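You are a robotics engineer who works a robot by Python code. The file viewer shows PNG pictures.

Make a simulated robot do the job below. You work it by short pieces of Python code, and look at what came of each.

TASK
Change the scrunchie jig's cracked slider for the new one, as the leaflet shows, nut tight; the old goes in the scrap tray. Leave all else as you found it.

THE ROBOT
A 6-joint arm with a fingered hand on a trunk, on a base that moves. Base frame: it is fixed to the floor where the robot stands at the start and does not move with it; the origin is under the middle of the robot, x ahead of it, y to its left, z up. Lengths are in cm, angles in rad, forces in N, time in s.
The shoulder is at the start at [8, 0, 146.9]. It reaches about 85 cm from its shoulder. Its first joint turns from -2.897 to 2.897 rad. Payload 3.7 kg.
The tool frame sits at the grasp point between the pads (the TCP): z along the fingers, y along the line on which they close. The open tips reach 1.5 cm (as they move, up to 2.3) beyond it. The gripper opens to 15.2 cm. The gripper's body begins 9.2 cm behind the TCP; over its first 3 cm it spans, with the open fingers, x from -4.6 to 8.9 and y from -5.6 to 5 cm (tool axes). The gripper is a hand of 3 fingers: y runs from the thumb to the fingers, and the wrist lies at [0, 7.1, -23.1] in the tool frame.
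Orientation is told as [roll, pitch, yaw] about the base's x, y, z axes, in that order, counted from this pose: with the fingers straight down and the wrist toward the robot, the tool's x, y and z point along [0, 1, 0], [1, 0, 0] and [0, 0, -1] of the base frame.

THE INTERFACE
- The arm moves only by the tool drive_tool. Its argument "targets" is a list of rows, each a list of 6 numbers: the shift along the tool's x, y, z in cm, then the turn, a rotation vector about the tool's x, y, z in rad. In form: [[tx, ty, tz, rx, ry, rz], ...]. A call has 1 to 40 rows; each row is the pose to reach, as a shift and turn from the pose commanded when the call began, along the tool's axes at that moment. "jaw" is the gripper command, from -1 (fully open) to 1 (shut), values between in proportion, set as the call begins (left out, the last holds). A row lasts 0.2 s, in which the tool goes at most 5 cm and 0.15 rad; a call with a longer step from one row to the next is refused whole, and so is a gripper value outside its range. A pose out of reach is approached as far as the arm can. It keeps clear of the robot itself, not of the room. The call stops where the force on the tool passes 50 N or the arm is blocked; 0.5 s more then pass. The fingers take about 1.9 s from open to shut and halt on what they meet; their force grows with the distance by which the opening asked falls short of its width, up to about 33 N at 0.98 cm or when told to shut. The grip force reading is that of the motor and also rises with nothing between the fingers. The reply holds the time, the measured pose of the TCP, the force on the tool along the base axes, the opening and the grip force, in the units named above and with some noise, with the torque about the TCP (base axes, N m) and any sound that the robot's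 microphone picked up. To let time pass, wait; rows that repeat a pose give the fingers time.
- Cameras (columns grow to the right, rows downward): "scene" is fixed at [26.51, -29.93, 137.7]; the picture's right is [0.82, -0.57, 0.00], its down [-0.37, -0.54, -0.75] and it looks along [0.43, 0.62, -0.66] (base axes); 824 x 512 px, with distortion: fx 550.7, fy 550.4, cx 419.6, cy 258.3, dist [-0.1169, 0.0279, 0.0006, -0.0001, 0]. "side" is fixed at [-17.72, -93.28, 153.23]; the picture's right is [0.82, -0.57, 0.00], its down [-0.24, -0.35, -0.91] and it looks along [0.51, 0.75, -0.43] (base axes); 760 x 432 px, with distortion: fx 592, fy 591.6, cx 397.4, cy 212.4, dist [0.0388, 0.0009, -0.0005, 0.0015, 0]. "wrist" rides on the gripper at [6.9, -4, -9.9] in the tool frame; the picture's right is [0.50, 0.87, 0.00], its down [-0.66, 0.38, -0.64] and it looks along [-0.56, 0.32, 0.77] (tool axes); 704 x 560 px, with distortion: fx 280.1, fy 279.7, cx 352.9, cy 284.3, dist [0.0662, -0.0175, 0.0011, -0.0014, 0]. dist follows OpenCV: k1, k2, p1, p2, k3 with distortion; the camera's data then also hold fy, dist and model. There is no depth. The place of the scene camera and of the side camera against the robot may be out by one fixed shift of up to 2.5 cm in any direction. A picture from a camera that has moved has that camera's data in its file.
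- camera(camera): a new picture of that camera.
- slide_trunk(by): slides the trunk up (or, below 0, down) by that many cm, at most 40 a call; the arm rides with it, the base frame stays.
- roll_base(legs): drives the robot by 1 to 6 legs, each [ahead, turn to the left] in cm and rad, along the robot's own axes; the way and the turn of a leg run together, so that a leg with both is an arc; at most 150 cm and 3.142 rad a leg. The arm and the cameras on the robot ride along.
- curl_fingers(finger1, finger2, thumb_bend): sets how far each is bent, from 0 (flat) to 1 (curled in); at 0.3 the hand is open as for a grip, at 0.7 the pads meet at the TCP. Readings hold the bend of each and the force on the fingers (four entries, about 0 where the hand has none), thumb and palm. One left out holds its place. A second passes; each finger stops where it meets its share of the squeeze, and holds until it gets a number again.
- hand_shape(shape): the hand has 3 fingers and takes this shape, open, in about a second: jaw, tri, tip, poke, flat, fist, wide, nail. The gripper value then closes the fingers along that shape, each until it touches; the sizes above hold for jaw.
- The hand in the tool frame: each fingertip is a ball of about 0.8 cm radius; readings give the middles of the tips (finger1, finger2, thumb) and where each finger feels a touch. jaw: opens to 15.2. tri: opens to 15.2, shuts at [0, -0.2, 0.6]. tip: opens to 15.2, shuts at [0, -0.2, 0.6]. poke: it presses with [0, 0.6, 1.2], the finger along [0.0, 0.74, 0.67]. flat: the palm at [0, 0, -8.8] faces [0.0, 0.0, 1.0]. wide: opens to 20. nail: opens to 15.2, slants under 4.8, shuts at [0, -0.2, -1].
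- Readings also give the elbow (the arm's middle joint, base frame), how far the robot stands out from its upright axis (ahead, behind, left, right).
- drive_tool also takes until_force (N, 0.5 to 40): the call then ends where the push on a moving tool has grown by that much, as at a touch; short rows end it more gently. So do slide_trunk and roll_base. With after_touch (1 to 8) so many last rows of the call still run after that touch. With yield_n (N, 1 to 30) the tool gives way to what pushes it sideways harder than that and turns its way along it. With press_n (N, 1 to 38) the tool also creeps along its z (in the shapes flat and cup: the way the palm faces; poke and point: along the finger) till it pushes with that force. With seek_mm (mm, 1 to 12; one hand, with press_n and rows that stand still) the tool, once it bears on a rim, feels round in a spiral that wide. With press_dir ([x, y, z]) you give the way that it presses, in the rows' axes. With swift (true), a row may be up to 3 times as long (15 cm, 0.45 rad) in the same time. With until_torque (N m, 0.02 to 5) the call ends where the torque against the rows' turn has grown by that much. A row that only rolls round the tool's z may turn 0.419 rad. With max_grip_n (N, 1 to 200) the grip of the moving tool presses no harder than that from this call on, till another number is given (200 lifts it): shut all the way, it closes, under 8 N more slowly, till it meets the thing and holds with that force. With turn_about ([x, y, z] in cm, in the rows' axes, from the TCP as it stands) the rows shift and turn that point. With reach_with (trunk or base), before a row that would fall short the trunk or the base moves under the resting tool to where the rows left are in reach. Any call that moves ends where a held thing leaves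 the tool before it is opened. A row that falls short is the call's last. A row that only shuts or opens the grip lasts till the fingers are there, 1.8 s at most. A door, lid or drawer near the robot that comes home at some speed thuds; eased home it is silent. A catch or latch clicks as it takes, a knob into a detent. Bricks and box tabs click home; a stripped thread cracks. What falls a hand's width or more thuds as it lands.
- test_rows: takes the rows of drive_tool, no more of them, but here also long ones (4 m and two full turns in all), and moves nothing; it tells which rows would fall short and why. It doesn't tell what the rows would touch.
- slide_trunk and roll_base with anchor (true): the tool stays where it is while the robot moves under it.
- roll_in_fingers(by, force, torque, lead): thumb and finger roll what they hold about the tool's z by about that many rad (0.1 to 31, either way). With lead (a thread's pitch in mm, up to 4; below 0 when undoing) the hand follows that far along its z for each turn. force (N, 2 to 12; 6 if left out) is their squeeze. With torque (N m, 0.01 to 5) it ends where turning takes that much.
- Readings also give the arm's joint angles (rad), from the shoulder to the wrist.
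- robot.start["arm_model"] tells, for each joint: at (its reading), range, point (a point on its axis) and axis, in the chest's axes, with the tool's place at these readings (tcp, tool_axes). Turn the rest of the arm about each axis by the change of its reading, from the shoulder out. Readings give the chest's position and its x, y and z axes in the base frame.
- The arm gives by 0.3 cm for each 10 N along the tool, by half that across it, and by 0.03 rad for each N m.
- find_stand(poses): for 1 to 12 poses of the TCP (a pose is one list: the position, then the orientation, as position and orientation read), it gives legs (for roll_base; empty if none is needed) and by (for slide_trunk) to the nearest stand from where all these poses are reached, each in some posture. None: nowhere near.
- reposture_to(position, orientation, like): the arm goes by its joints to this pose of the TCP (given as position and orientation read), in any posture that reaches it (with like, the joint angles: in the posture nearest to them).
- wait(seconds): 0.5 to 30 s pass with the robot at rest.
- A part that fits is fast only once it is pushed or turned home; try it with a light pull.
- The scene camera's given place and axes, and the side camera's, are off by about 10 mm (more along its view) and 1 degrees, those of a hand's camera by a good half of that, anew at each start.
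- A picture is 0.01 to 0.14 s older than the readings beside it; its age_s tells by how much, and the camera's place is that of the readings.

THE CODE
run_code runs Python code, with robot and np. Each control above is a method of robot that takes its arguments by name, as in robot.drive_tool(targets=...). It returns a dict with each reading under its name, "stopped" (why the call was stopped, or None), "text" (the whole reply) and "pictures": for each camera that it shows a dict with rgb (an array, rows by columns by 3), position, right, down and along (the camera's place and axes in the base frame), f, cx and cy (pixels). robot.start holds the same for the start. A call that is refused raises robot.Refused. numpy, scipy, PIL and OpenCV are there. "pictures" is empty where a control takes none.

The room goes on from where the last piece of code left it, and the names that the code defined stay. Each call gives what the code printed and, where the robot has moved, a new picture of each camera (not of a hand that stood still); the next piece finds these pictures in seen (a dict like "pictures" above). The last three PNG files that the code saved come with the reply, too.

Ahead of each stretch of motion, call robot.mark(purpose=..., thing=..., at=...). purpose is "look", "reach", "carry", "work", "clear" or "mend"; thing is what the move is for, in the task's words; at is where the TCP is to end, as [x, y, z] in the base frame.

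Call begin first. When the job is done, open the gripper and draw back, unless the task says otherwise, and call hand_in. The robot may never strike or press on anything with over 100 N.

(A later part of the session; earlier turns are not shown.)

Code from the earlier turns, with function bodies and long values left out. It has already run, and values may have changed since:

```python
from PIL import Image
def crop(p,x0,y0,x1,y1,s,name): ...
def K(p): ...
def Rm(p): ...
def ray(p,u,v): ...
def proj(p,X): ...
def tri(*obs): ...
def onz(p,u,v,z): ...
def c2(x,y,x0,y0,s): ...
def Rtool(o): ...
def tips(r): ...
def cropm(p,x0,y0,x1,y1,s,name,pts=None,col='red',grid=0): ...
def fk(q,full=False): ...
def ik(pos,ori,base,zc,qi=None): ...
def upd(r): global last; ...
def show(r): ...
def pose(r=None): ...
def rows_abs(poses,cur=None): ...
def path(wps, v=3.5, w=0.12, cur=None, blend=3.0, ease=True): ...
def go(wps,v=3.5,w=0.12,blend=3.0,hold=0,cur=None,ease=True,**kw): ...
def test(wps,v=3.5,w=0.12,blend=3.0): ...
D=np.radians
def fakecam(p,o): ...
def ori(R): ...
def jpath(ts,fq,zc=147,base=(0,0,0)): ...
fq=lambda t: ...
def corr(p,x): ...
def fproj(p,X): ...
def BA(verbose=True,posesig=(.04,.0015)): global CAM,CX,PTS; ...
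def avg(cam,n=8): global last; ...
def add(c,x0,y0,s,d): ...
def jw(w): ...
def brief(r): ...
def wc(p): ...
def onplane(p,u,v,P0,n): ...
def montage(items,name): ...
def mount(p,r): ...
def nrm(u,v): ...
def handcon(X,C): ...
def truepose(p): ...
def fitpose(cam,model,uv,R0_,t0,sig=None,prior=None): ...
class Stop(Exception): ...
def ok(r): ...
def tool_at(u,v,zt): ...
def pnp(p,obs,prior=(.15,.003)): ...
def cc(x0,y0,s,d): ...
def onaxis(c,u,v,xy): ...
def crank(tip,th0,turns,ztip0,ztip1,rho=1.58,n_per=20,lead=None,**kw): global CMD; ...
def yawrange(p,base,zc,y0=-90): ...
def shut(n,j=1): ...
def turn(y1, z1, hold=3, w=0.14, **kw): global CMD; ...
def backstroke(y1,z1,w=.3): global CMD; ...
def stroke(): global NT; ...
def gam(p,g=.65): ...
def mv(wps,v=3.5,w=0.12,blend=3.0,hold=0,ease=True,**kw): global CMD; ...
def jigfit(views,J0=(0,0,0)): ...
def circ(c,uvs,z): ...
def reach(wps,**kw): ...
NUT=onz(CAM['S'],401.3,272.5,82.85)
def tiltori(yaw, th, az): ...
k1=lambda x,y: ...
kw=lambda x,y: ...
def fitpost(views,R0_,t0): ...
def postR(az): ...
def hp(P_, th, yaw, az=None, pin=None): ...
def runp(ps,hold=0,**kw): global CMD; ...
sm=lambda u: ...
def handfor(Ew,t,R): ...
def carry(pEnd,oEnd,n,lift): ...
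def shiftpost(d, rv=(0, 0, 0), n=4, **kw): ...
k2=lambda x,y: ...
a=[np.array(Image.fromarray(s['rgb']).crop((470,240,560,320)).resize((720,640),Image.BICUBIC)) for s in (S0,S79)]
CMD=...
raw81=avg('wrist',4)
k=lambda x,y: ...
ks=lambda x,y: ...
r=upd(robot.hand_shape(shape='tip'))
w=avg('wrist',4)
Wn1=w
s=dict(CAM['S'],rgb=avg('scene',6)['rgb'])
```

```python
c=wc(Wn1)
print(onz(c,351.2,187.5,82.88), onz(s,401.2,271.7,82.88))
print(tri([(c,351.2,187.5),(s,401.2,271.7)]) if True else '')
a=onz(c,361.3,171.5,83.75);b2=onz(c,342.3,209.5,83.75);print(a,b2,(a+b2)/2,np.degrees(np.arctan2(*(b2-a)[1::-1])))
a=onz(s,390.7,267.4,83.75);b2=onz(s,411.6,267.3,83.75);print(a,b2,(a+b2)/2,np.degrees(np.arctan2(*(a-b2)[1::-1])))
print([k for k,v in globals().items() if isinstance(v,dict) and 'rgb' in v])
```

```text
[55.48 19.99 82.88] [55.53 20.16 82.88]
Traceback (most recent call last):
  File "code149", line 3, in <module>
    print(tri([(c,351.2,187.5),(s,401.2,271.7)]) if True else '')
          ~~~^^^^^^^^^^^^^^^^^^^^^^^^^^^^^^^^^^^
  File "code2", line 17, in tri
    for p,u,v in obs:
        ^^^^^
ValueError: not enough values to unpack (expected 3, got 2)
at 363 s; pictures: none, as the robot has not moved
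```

```python
print(tri((c,351.2,187.5),(s,401.2,271.7)))
a=onz(c,361.3,171.5,83.75);b2=onz(c,342.3,209.5,83.75);print(a,b2,(a+b2)/2,np.degrees(np.arctan2(*(b2-a)[1::-1])))
a=onz(s,390.7,267.4,83.75);b2=onz(s,411.6,267.3,83.75);print(a,b2,(a+b2)/2,np.degrees(np.arctan2(*(a-b2)[1::-1])))
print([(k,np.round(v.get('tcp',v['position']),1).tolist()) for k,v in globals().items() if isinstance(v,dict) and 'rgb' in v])
```

```text
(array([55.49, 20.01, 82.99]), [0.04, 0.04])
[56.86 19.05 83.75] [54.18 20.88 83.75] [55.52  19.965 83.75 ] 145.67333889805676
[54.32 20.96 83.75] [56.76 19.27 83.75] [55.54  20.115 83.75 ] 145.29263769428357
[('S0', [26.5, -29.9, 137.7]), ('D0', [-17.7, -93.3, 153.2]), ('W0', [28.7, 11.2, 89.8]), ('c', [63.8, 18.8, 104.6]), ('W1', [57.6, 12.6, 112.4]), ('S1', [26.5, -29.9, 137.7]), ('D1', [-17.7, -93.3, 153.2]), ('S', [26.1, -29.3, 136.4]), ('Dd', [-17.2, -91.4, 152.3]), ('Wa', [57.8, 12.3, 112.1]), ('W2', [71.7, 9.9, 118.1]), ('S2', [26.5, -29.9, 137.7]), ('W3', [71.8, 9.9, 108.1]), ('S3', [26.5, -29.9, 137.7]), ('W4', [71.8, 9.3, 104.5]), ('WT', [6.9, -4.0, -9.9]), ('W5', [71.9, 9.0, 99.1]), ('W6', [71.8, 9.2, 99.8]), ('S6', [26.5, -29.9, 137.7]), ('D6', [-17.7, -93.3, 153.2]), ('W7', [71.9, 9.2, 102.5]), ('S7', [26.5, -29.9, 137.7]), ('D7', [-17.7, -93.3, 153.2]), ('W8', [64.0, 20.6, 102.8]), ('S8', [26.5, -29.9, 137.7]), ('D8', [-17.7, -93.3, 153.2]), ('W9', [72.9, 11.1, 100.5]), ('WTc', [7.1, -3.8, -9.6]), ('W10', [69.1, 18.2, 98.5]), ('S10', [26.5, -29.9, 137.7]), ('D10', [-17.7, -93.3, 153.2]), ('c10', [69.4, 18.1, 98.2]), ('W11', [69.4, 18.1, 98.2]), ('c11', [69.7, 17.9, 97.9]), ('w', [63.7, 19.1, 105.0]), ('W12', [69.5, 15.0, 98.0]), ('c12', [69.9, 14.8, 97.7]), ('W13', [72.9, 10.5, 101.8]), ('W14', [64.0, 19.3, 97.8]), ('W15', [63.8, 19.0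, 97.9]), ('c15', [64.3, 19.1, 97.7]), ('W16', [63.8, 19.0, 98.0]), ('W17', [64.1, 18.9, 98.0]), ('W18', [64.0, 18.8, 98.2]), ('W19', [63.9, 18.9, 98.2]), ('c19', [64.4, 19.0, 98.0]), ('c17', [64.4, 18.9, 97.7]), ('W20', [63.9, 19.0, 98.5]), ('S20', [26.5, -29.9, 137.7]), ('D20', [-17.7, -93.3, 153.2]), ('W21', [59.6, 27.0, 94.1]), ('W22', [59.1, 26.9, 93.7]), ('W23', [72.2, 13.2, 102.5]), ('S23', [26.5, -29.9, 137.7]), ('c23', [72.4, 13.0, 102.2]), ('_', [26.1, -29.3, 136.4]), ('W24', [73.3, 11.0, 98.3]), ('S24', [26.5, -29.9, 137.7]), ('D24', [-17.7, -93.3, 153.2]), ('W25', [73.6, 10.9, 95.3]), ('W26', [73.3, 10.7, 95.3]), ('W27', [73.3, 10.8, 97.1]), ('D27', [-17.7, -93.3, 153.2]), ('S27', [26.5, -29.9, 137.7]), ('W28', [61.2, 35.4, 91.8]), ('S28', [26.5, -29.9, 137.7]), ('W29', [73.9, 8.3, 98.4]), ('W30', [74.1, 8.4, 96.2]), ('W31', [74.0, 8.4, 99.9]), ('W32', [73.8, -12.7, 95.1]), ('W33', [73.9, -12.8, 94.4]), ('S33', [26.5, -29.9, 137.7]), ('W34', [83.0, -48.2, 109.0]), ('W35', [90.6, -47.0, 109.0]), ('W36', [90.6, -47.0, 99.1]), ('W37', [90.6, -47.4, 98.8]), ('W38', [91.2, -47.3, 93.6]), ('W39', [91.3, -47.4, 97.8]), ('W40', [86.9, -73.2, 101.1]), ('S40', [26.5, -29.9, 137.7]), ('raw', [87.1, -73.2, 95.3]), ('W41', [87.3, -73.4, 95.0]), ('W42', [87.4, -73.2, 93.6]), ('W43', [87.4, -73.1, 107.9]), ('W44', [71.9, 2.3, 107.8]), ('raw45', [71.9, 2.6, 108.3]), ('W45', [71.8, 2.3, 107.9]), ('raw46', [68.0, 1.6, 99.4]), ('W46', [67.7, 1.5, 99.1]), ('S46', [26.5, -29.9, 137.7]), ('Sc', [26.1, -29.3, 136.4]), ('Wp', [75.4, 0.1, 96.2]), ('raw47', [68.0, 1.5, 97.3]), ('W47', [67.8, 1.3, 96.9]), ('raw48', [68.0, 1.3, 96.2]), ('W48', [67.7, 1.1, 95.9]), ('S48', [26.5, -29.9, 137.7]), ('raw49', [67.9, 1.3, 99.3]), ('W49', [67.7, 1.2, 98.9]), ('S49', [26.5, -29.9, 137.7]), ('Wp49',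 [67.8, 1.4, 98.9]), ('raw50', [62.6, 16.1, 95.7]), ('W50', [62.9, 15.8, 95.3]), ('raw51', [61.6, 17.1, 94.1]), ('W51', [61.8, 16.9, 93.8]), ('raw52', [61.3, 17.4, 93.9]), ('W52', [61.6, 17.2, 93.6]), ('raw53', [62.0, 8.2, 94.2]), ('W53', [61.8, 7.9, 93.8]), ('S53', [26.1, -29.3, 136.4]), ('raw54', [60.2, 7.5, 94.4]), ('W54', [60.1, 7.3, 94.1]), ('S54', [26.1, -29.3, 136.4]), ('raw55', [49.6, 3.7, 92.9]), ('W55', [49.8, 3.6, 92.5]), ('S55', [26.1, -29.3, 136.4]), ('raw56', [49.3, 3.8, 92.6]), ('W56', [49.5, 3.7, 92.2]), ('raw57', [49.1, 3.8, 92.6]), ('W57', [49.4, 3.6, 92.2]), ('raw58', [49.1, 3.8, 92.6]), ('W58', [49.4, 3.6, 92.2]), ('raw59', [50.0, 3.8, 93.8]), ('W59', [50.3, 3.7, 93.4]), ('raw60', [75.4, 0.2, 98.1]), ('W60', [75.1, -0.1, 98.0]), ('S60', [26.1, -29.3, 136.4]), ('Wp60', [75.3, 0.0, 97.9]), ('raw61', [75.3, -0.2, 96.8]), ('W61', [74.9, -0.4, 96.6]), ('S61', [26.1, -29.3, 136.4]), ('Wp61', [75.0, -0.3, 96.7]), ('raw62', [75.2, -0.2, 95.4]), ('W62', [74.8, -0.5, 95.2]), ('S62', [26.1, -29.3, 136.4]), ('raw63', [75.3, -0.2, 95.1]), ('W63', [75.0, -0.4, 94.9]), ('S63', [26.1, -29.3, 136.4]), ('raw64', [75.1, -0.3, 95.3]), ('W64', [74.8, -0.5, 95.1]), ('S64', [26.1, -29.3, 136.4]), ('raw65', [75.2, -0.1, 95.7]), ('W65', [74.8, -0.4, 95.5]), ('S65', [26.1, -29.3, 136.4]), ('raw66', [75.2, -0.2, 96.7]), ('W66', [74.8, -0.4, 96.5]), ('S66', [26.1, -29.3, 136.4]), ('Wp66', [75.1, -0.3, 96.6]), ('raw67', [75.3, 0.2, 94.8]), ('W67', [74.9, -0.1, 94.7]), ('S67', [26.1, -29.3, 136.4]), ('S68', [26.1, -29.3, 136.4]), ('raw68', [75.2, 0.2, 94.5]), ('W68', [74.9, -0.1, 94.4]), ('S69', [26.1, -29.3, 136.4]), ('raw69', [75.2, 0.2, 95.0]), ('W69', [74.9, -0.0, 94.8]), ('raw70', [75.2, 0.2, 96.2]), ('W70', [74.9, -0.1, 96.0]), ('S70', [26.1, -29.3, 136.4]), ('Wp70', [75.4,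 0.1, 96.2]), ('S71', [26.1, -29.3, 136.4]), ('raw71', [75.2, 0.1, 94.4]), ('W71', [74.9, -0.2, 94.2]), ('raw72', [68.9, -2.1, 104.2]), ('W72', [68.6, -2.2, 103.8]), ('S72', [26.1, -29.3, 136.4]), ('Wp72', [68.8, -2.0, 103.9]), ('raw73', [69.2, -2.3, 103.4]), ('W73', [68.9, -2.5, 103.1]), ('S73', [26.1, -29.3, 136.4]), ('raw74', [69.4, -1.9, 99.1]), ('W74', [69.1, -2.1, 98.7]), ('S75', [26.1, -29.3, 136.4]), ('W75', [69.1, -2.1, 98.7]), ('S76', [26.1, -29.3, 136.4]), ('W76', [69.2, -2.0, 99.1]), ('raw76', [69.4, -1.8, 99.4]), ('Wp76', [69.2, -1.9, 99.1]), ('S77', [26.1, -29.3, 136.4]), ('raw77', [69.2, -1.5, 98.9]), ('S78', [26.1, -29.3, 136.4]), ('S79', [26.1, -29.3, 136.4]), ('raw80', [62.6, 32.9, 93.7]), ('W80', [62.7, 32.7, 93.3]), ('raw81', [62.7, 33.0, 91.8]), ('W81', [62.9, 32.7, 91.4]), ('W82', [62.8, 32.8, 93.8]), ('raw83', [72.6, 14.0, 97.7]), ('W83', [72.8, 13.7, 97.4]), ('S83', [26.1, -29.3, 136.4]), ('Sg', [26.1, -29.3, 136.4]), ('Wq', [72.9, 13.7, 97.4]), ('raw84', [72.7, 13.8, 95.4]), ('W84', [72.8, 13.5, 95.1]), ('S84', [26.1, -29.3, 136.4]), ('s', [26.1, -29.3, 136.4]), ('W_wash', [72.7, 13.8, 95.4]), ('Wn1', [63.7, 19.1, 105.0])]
at 363 s; pictures: none, as the robot has not moved
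```

```python
ims=[]
for n in ['W17','W19','W20','W21','W22','W14']:
    p=globals()[n]
    ims.append(np.array(Image.fromarray(p['rgb']).crop((280,220,420,350)).resize((490,455),Image.BICUBIC)))
    print(n,[np.round(v,3) for v in truepose(p)] )
Image.fromarray(np.vstack([np.hstack(ims[:3]),np.hstack(ims[3:])])).save('m.png')
```

```text
W17 [array([64.88 , 10.964, 88.012]), array([ 0.002,  0.001, -0.422])]
W19 [array([64.753, 10.968, 88.224]), array([ 0.003,  0.004, -0.417])]
W20 [array([64.807, 11.055, 88.61 ]), array([-0.001, -0.001, -0.416])]
W21 [array([55.631, 20.055, 84.154]), array([ 0.000e+00,  1.000e-03, -1.045e+00])]
W22 [array([55.178, 19.948, 83.72 ]), array([ 4.000e-03,  1.000e-03, -1.045e+00])]
W14 [array([64.86 , 11.338, 87.848]), array([ 0.003, -0.   , -0.413])]
at 363 s; pictures: m.png
```

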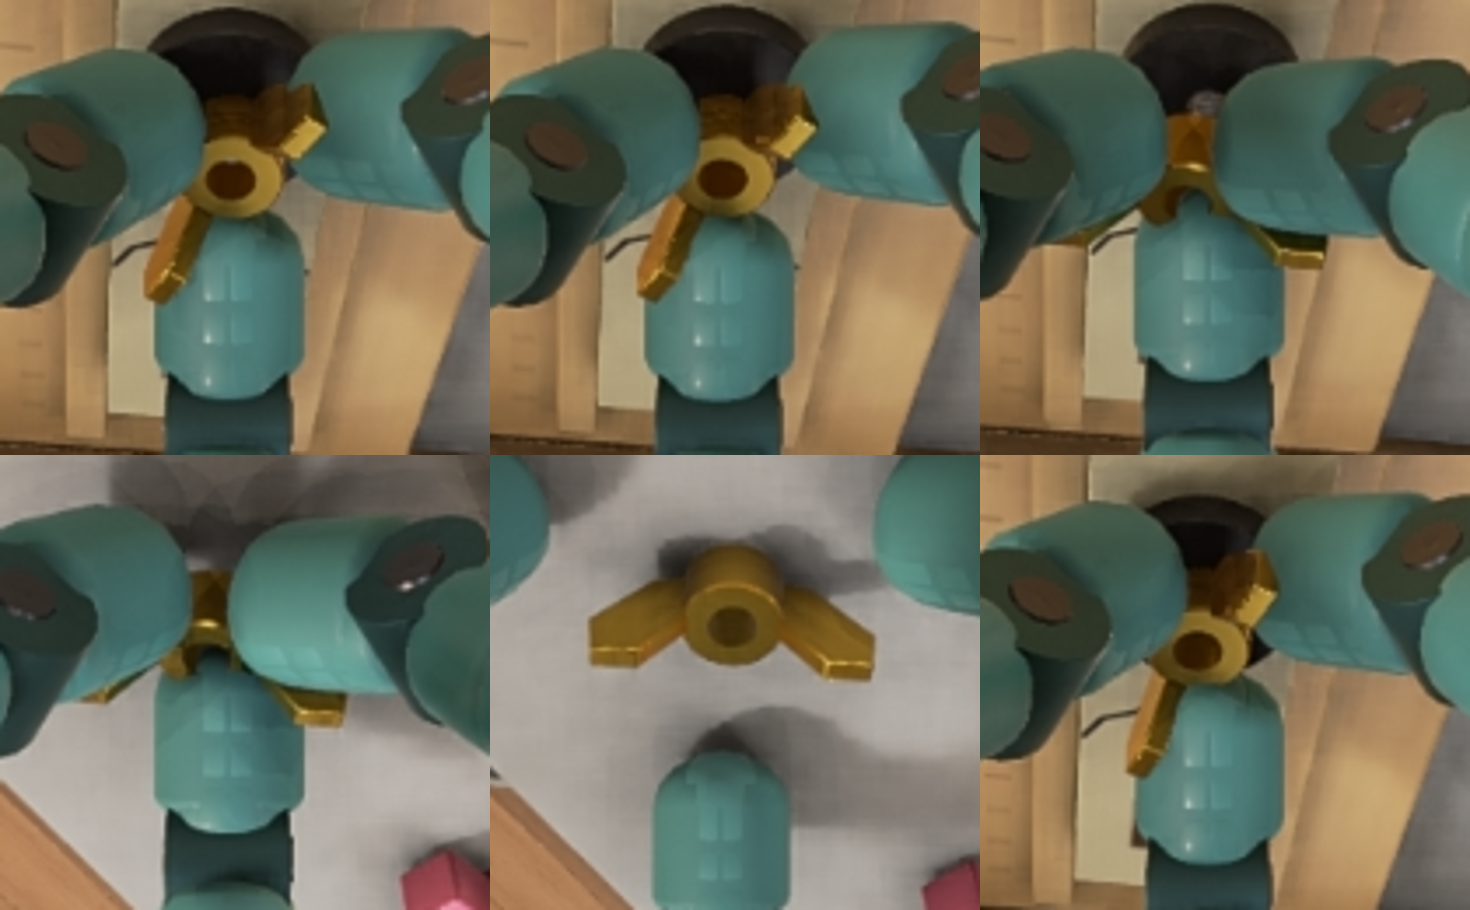

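```python
NUT=np.array([55.49,20.01,82.92])
r=mv([[55.58,19.85,86.3,D(-125)]],v=1.5,jaw=jw(4.9),hold=1);ok(r)
w=avg('wrist',4);Wn2=w
cropm(wc(w),300,200,400,300,9,'wz.png',pts=[NUT],grid=10)
print(truepose(w),CMD)
```

```text
None t 365.3 p [55.48, 20.02, 86.37] [-0.001, 0.001, -2.187] F [0.4, 0.6, 0.3] M [0.0, -0.03, 0.04] w 4.95 g 0.1 [0.0, 0.1, 0.0, 0.0, 0.0, 0.1] [[2.73, 1.58, 0.6], [-2.67, 1.61, 0.58], [-0.03, -3.37, 0.61]] ["joints allow a turn about the tool's z of: [0.873, -0.524]"]
(array([55.53306403, 20.00160437, 86.49125193]), array([-6.26498898e-04,  7.73343313e-04, -2.18600600e+00])) (array([55.58, 19.85, 86.3 ]), array([ 0.        ,  0.        , -2.18166156]))
at 365 s; pictures: scene, wrist, side, wz.png
```

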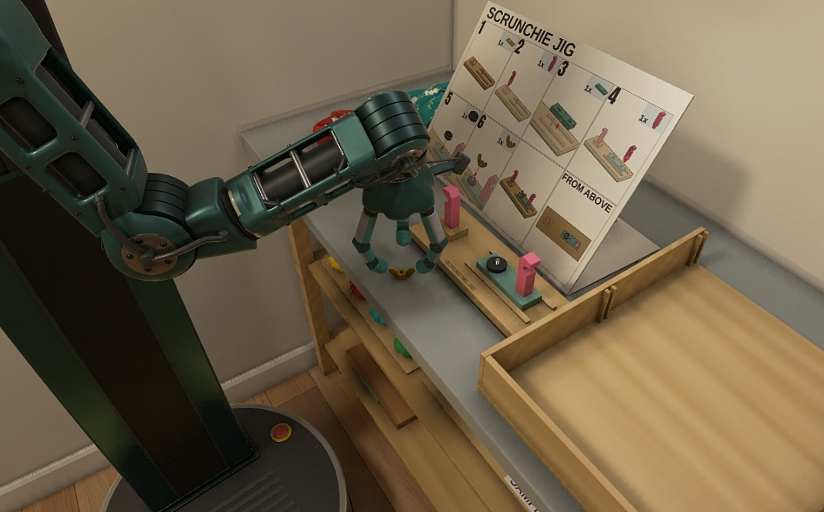

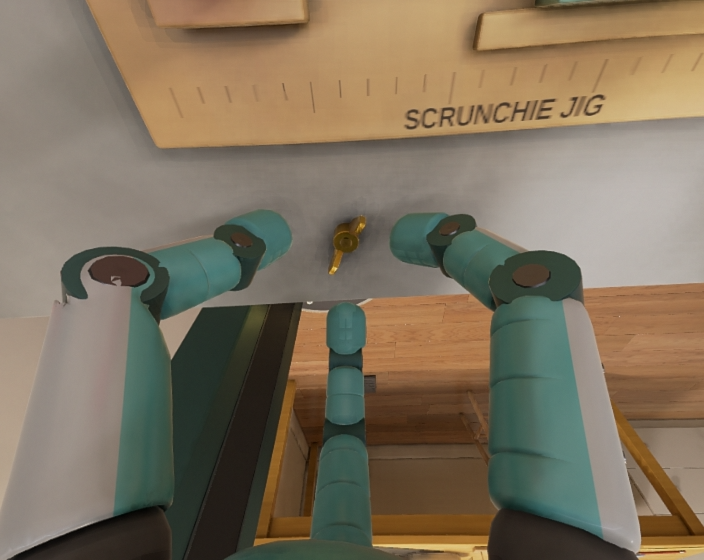

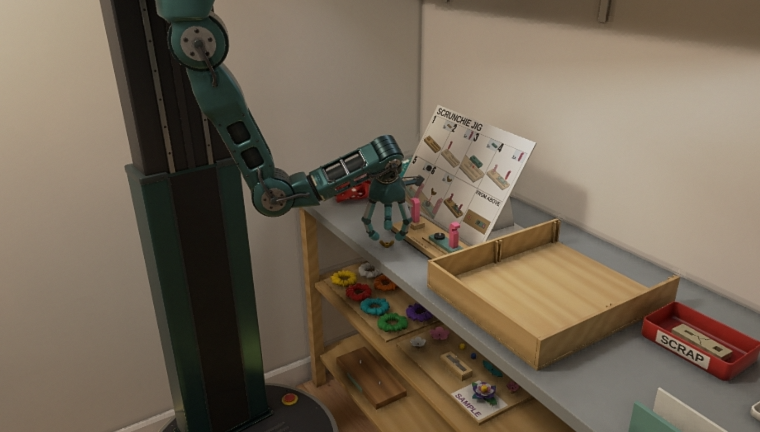

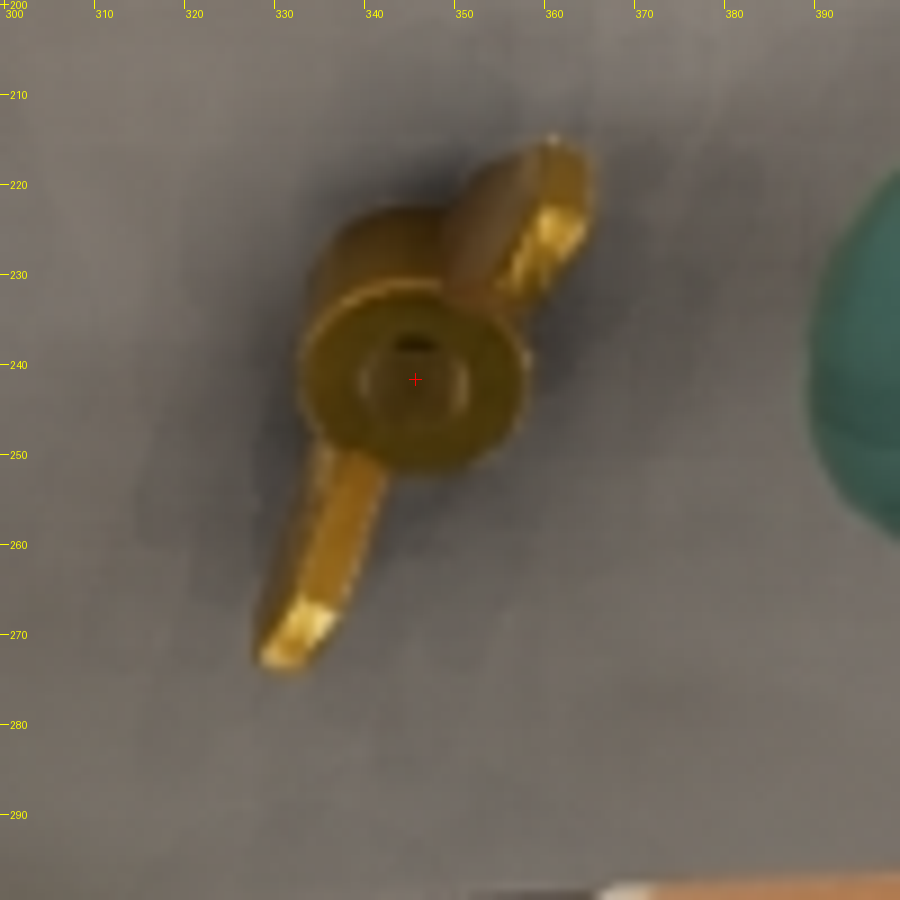

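```python
r=mv([[55.55,19.86,83.33,D(-125)]],v=0.6,until_force=3,hold=1);brief(r)
w=avg('wrist',3);Wn3=w;print(truepose(w))
u=np.array(proj(wc(w),[NUT]))[0];print(u)
cropm(wc(w),280,220,420,350,7,'wz0.png',pts=[NUT],grid=10)
if r['stopped'] is None:
    r=shut(8);brief(r)
    w=avg('wrist',4);Wn4=w
    cropm(wc(w),280,220,420,350,7,'wz.png',pts=[NUT],grid=10)
    s=dict(CAM['S'],rgb=avg('scene',6)['rgb']);cropm(s,362,235,442,300,12,'sz.png',pts=[NUT],grid=10)
```

```text
stopped in row 8: the force on the tool changed by as much as was asked; the commanded pose now lies on the row's line, as far along as the tool got t 367.4 p [55.44, 19.88, 83.52] [-0.001, -0.001, -2.187] F [-0.1, 0.1, 0.5] M [-0.01, -0.01, 0.01] w 4.87 g 0.1 [0.1, 0.3, 0.0, 0.0, 0.1, 0.0] [[2.79, 1.64, 0.56], [-2.85, 1.57, 0.62], [0.06, -3.11, 0.57]] ['touch: [-, [-2.7, 1.68, 1.61], -]', "joints allow a turn about the tool's z of: [0.873, -0.698]", "stopped in row 8: the force on the tool changed by as much as was asked; the commanded pose now lies on the row's line, as far along as the tool got"]
(array([55.51717759, 20.16439384, 83.65470704]), array([ 4.53446568e-04, -1.95711934e-03, -2.18740033e+00]))
[348.1492564  273.30492229]
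at 367 s; pictures: scene, wrist, side, wz0.png
```

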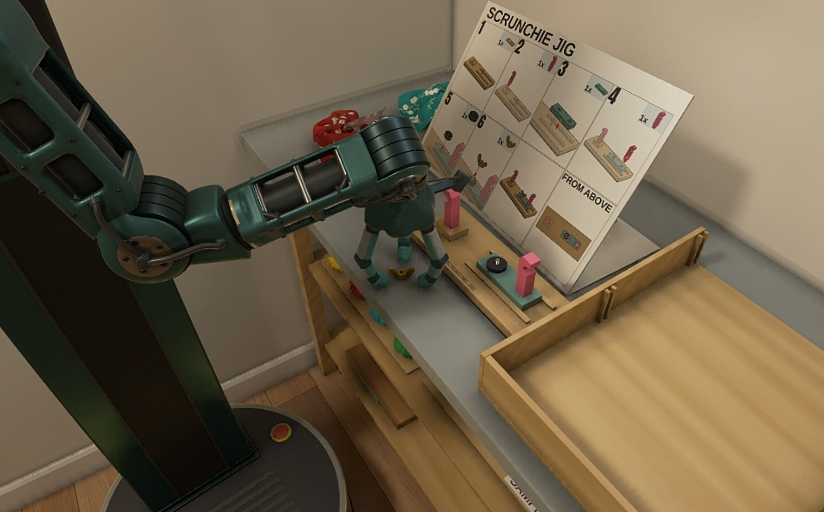

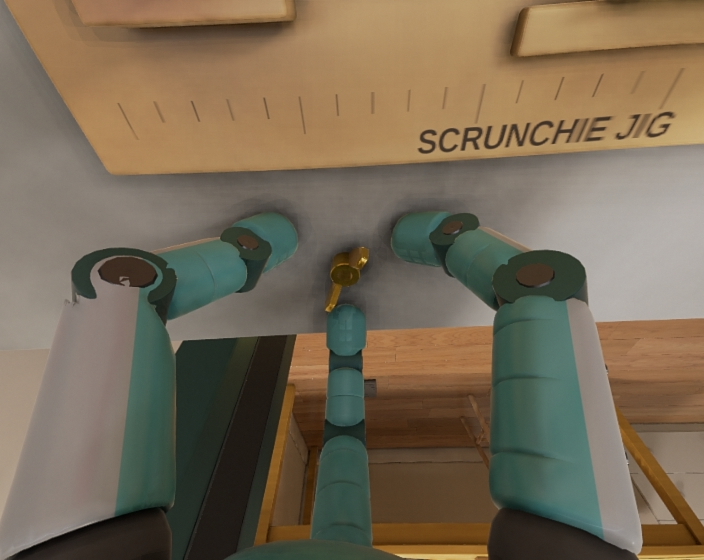

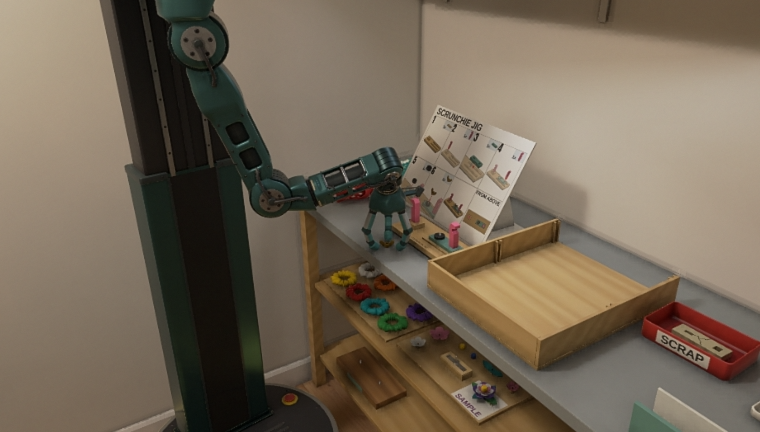

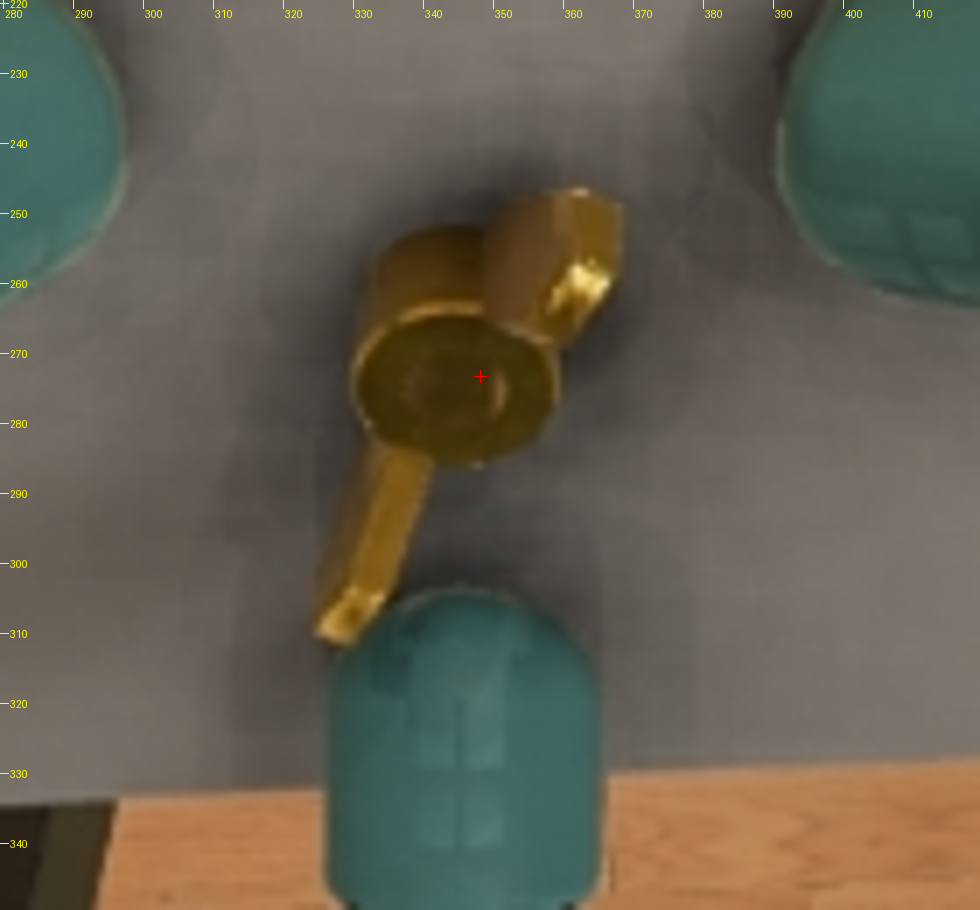

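```python
print(tool_at(344.8,275,0.65),CMD)
p=CMD[0]+[0,0,0.08];o=np.array([0,0,D(-125)])
r=upd(robot.drive_tool(targets=rows_abs([(p,o)],CMD),jaw=1,max_grip_n=8));CMD=(p,o);brief(r)
w=avg('wrist',4);Wn4=w
cropm(wc(w),280,220,420,350,7,'wz.png',pts=[NUT],grid=10)
s=dict(CAM['S'],rgb=avg('scene',6)['rgb']);cropm(s,362,235,442,300,12,'sz.png',pts=[NUT],grid=10)
```

```text
[-0.04028851  0.0226497   0.65      ] (array([55.44, 19.88, 83.52]), array([-1.000e-03, -1.000e-03, -2.187e+00]))
None t 368.1 p [55.44, 19.97, 83.7] [-0.004, -0.001, -2.177] F [-1.3, -0.2, 0.3] M [0.03, 0.01, 0.0] w 3.68 g 0.1 [0.0, 0.0, 0.1, 0.0, 0.1, 0.1] [[2.38, 1.42, 0.6], [-2.3, 1.36, 0.62], [0.06, -2.51, 0.56]] ["joints allow a turn about the tool's z of: [0.873, -0.698]"]
at 369 s; pictures: scene, wrist, side, wz.png, sz.png
```

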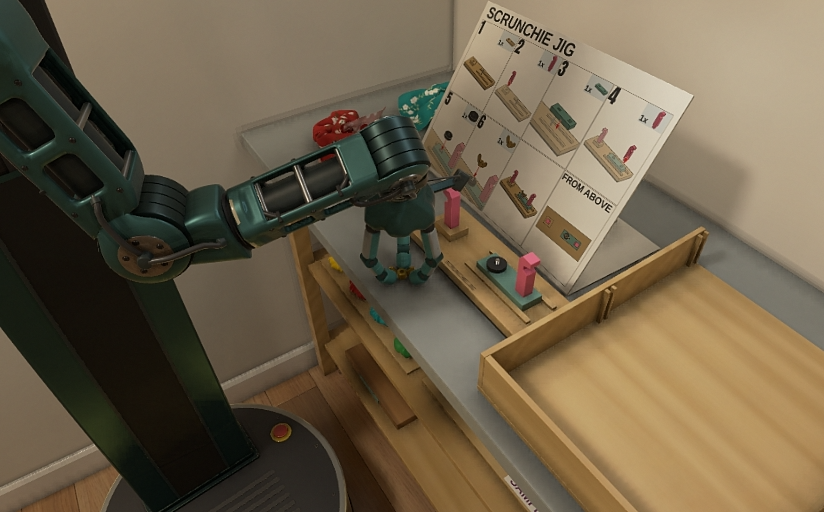

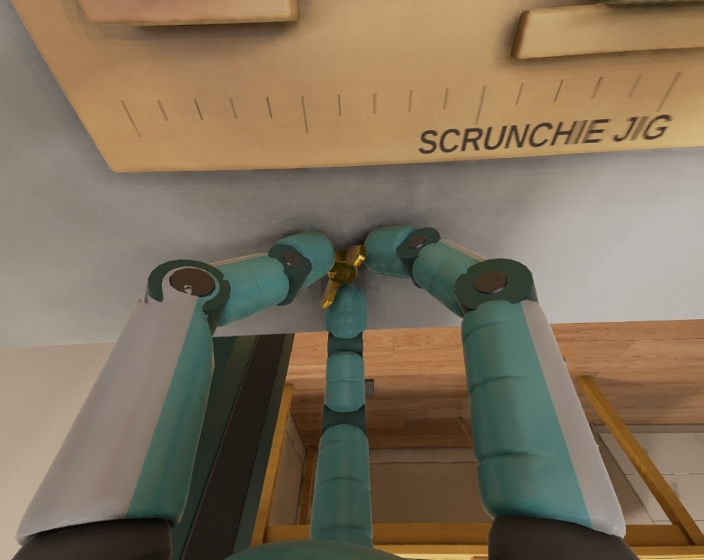

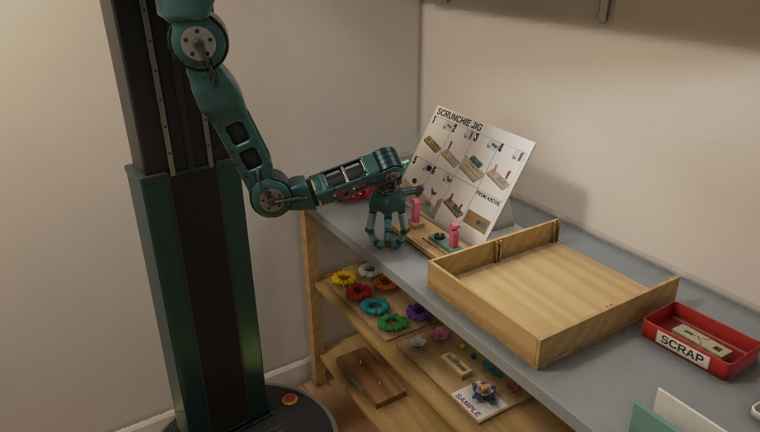

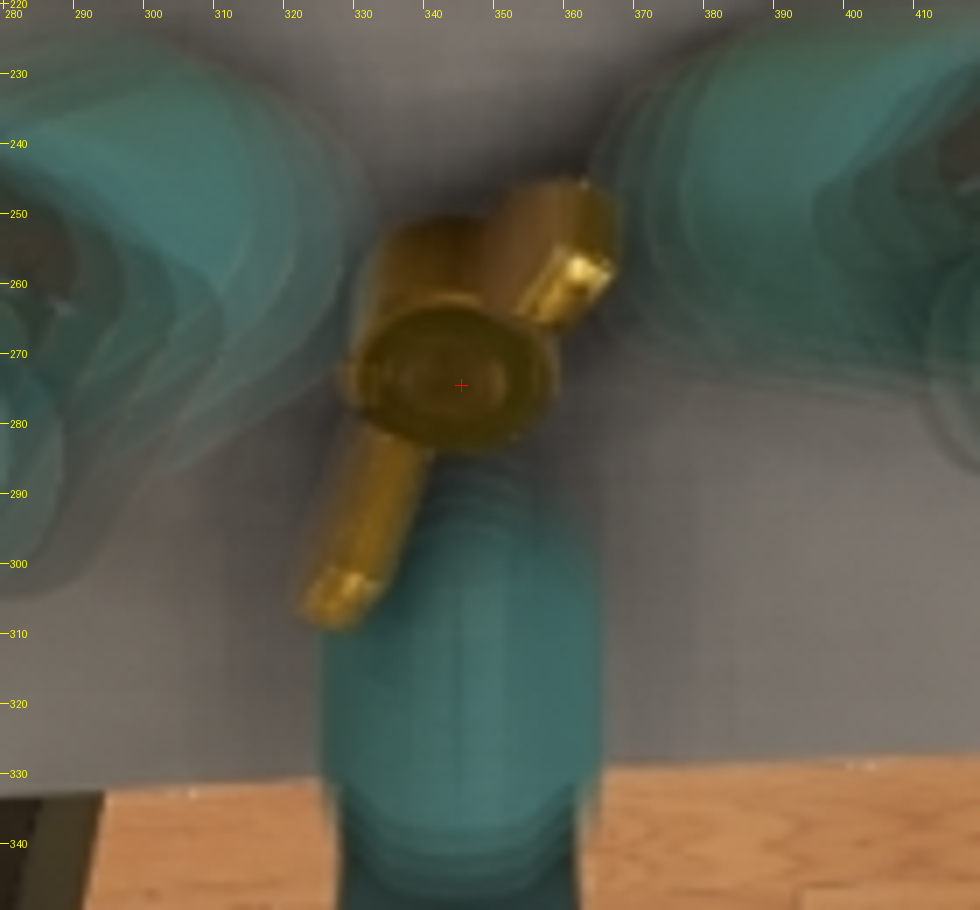

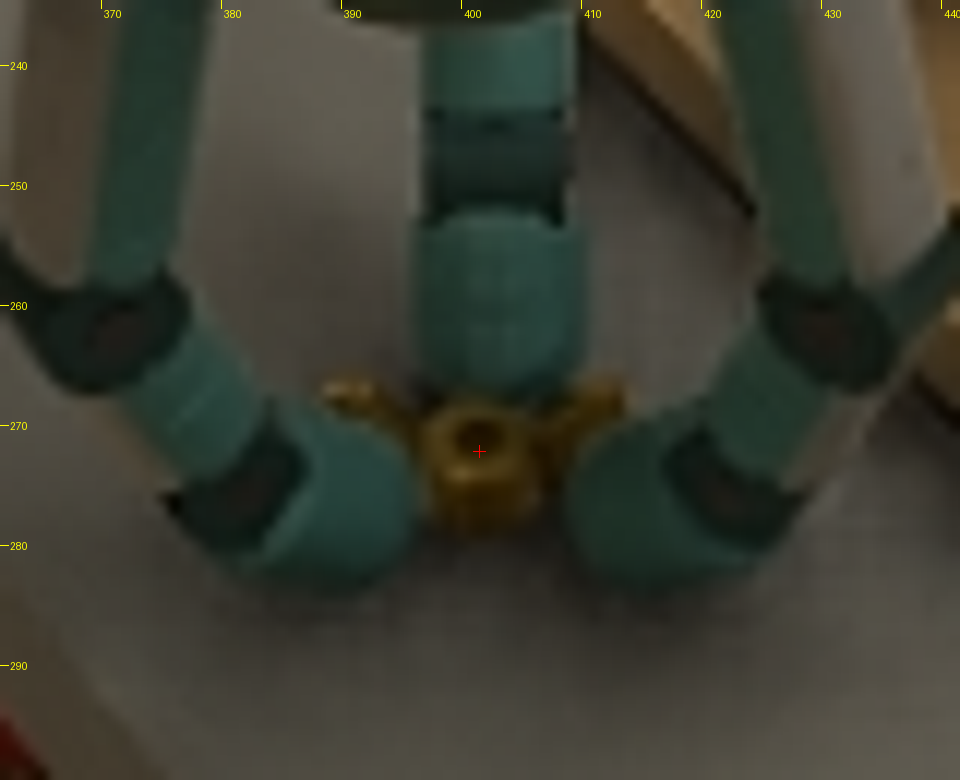

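```python
w=avg('wrist',4);Wn4=w
r=robot.camera(camera='wrist');print(r['text'][:900])
cropm(wc(w),280,220,420,350,7,'wz.png',pts=[NUT],grid=10)
s=dict(CAM['S'],rgb=avg('scene',6)['rgb']);cropm(s,362,235,442,300,12,'sz.png',pts=[NUT],grid=10)
```

```text
taken
at 369 s; pictures: wz.png, sz.png
```

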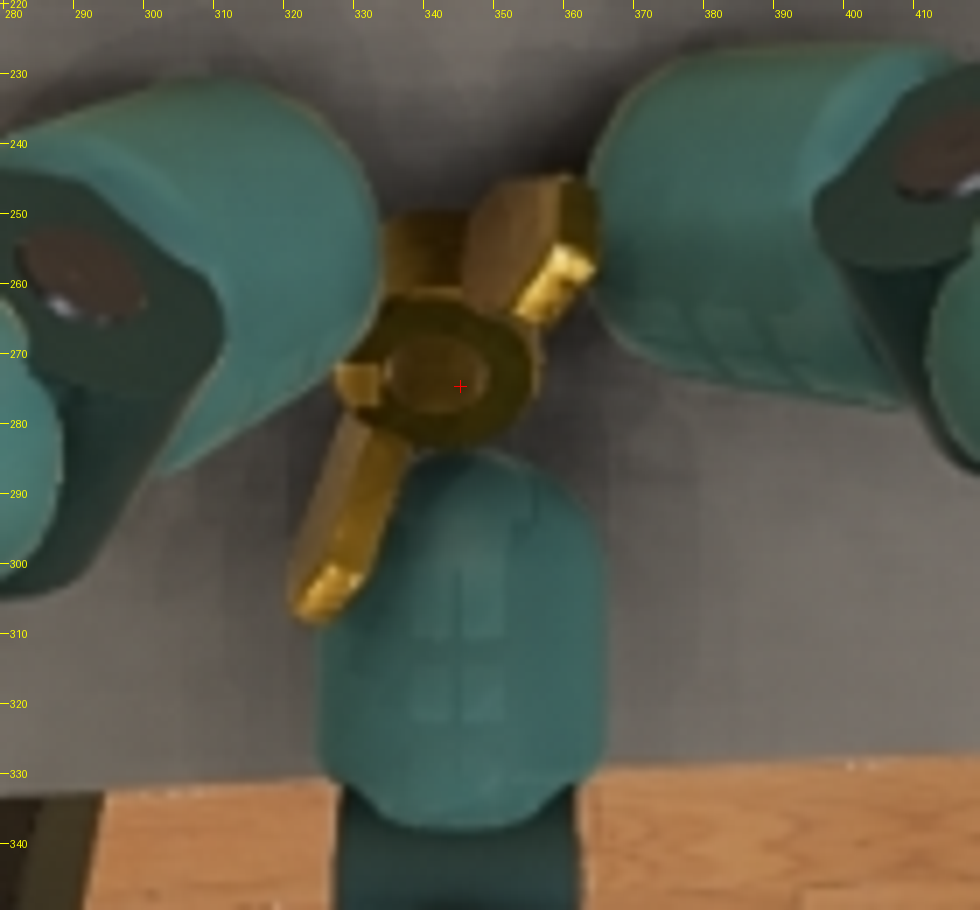

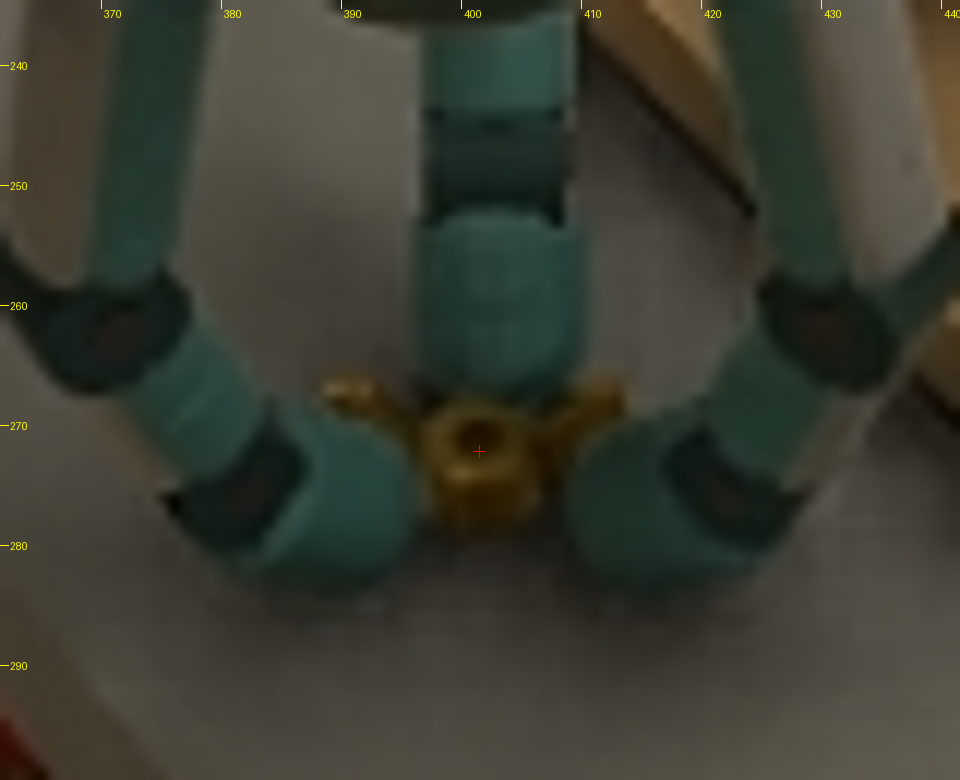

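```python
robot.mark(purpose='carry',thing='wing nut',at=[65.25,11.05,88.5])
r=mv([[55.44,19.88,86.6,D(-125)]],v=0.9);ok(r)
w=avg('wrist',4);Wn5=w
cropm(wc(w),280,220,420,350,7,'wz.png',grid=10)
s=dict(CAM['S'],rgb=avg('scene',6)['rgb']);Sn5=s;cropm(s,362,222,442,287,12,'sz.png',grid=10)
d=avg('side',8);crop(d,360,210,420,260,14,'dz.png')
```

```text
None t 370.3 p [55.59, 19.93, 86.57] [-0.004, -0.001, -2.177] F [-0.1, 0.3, 0.2] M [-0.02, 0.01, -0.02] w 0.02 g 7.8 [0.0, 0.1, 0.0, 0.0, 0.1, 0.0] [[0.71, 0.41, 0.77], [-0.7, 0.32, 0.69], [-0.03, -0.67, 0.77]] ["joints allow a turn about the tool's z of: [0.873, -0.524]"]
at 370 s; pictures: scene, wrist, side, wz.png, sz.png, dz.png
```

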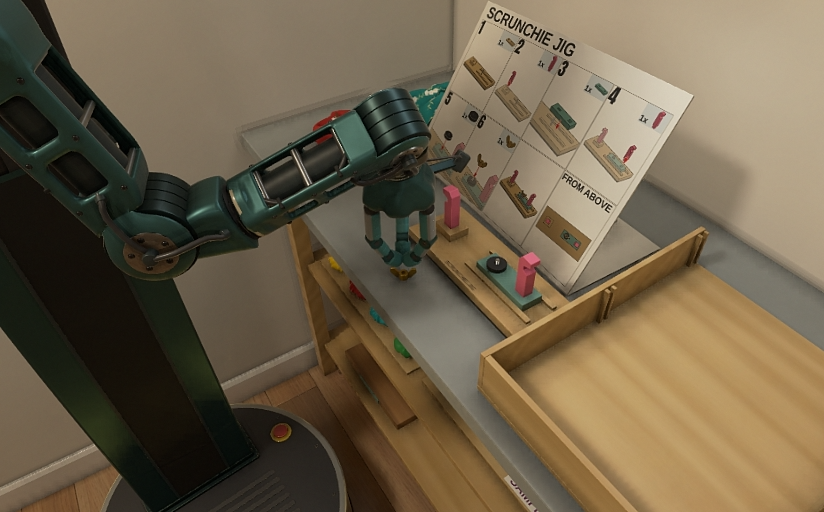

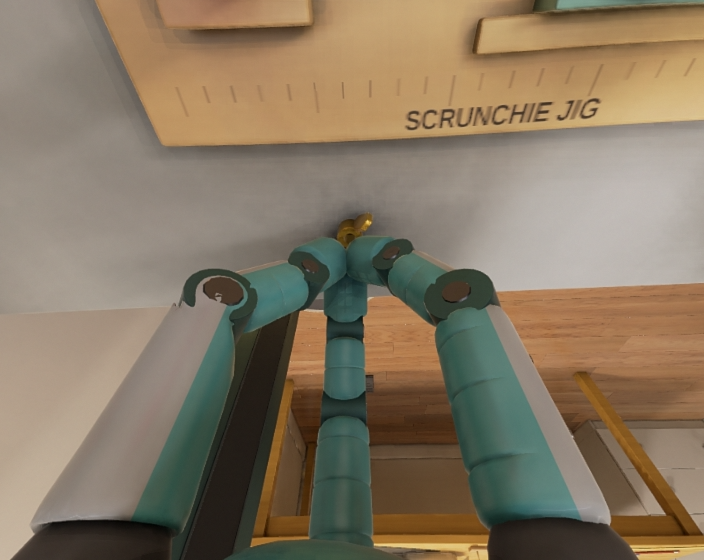

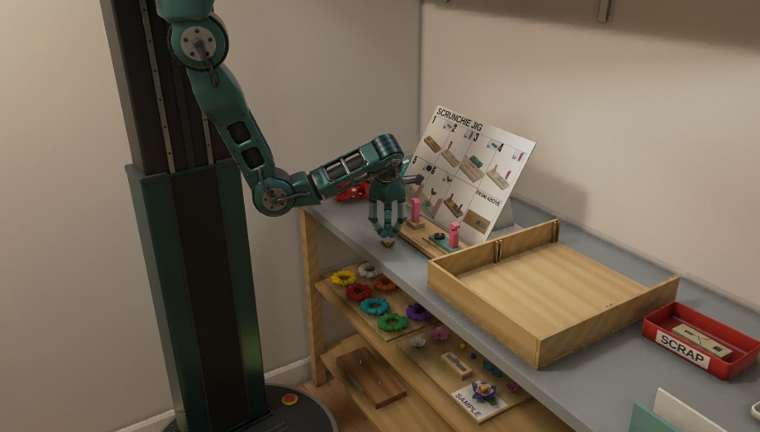

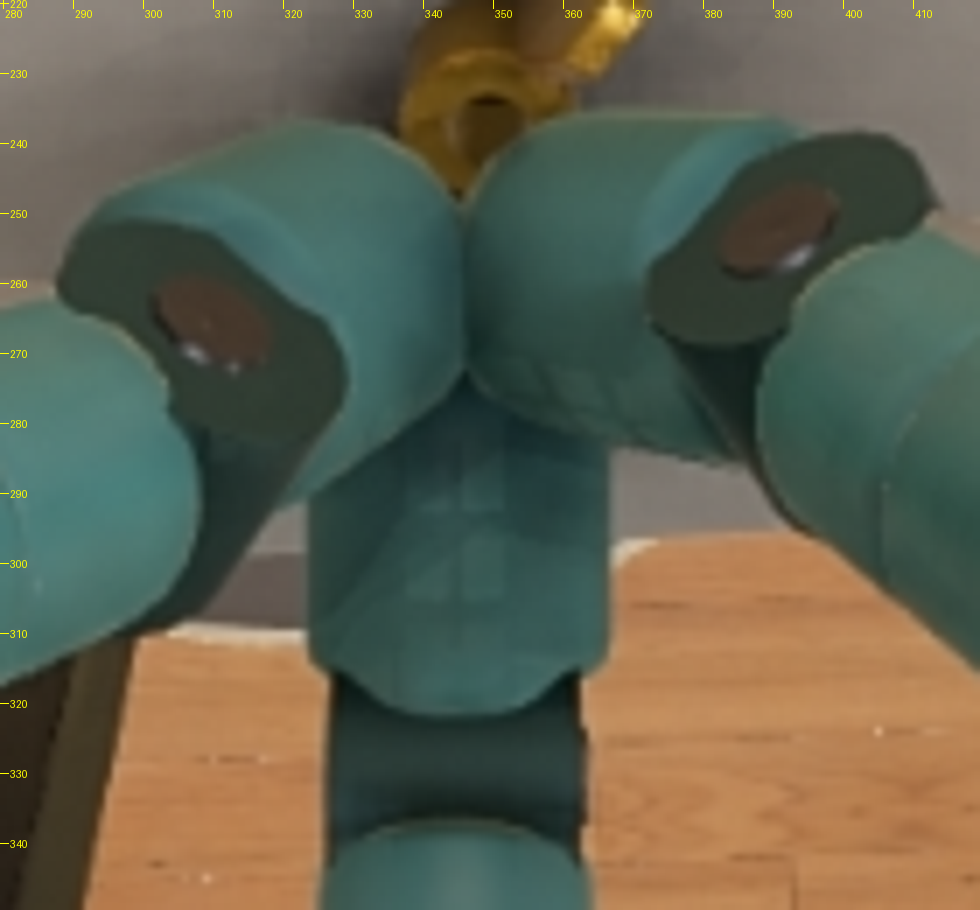

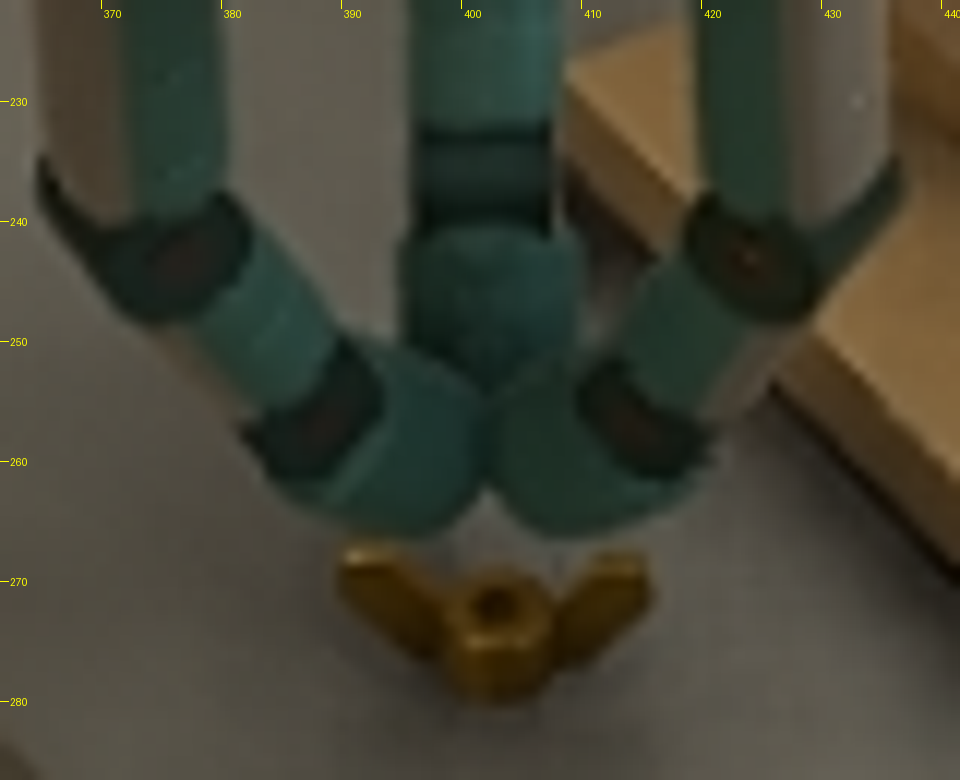

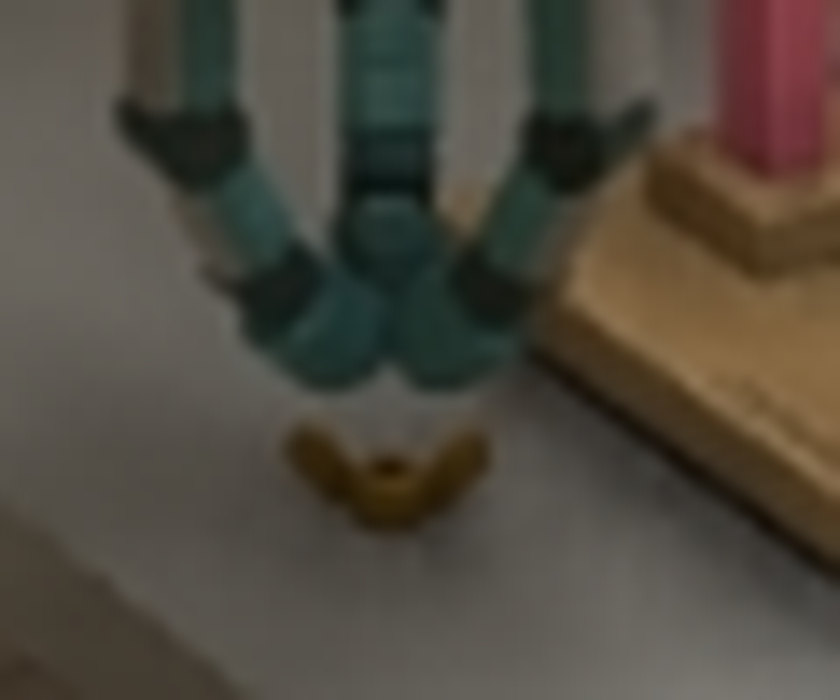

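```python
print([np.round(v,2) for v in truepose(raw81)])
robot.mark(purpose='mend',thing='wing nut',at=[55.6,19.8,82.0])
r=upd(robot.hand_shape(shape='nail'));brief(r)
w=avg('wrist',4);Wn6=w
cropm(wc(w),305,195,395,285,10,'wz.png',pts=[NUT],grid=10)
s=dict(CAM['S'],rgb=avg('scene',8)['rgb']);Sn6=s;cropm(s,382,255,422,290,22,'sz.png',pts=[NUT],grid=5)
print(truepose(w),CMD)
```

```text
[array([55.22, 30.24, 81.82]), array([ 0.  , -0.  , -1.75])]
None t 371.2 p [55.59, 19.93, 86.55] [-0.004, -0.001, -2.177] F [0.2, 0.3, -0.7] M [0.01, 0.01, -0.04] w 14.33 g 0.1 [0.1, 0.0, 0.1, 0.0, 0.1, 0.0] [[6.95, 3.98, 0.75], [-6.88, 4.03, 0.78], [0.02, -7.9, 0.87]] []
(array([55.46601318, 20.05067006, 86.53186725]), array([-3.46813790e-04,  1.34040889e-04, -2.17795838e+00])) (array([55.44, 19.88, 86.6 ]), array([ 0.        ,  0.        , -2.18166156]))
at 371 s; pictures: scene, wrist, side, wz.png, sz.png
```

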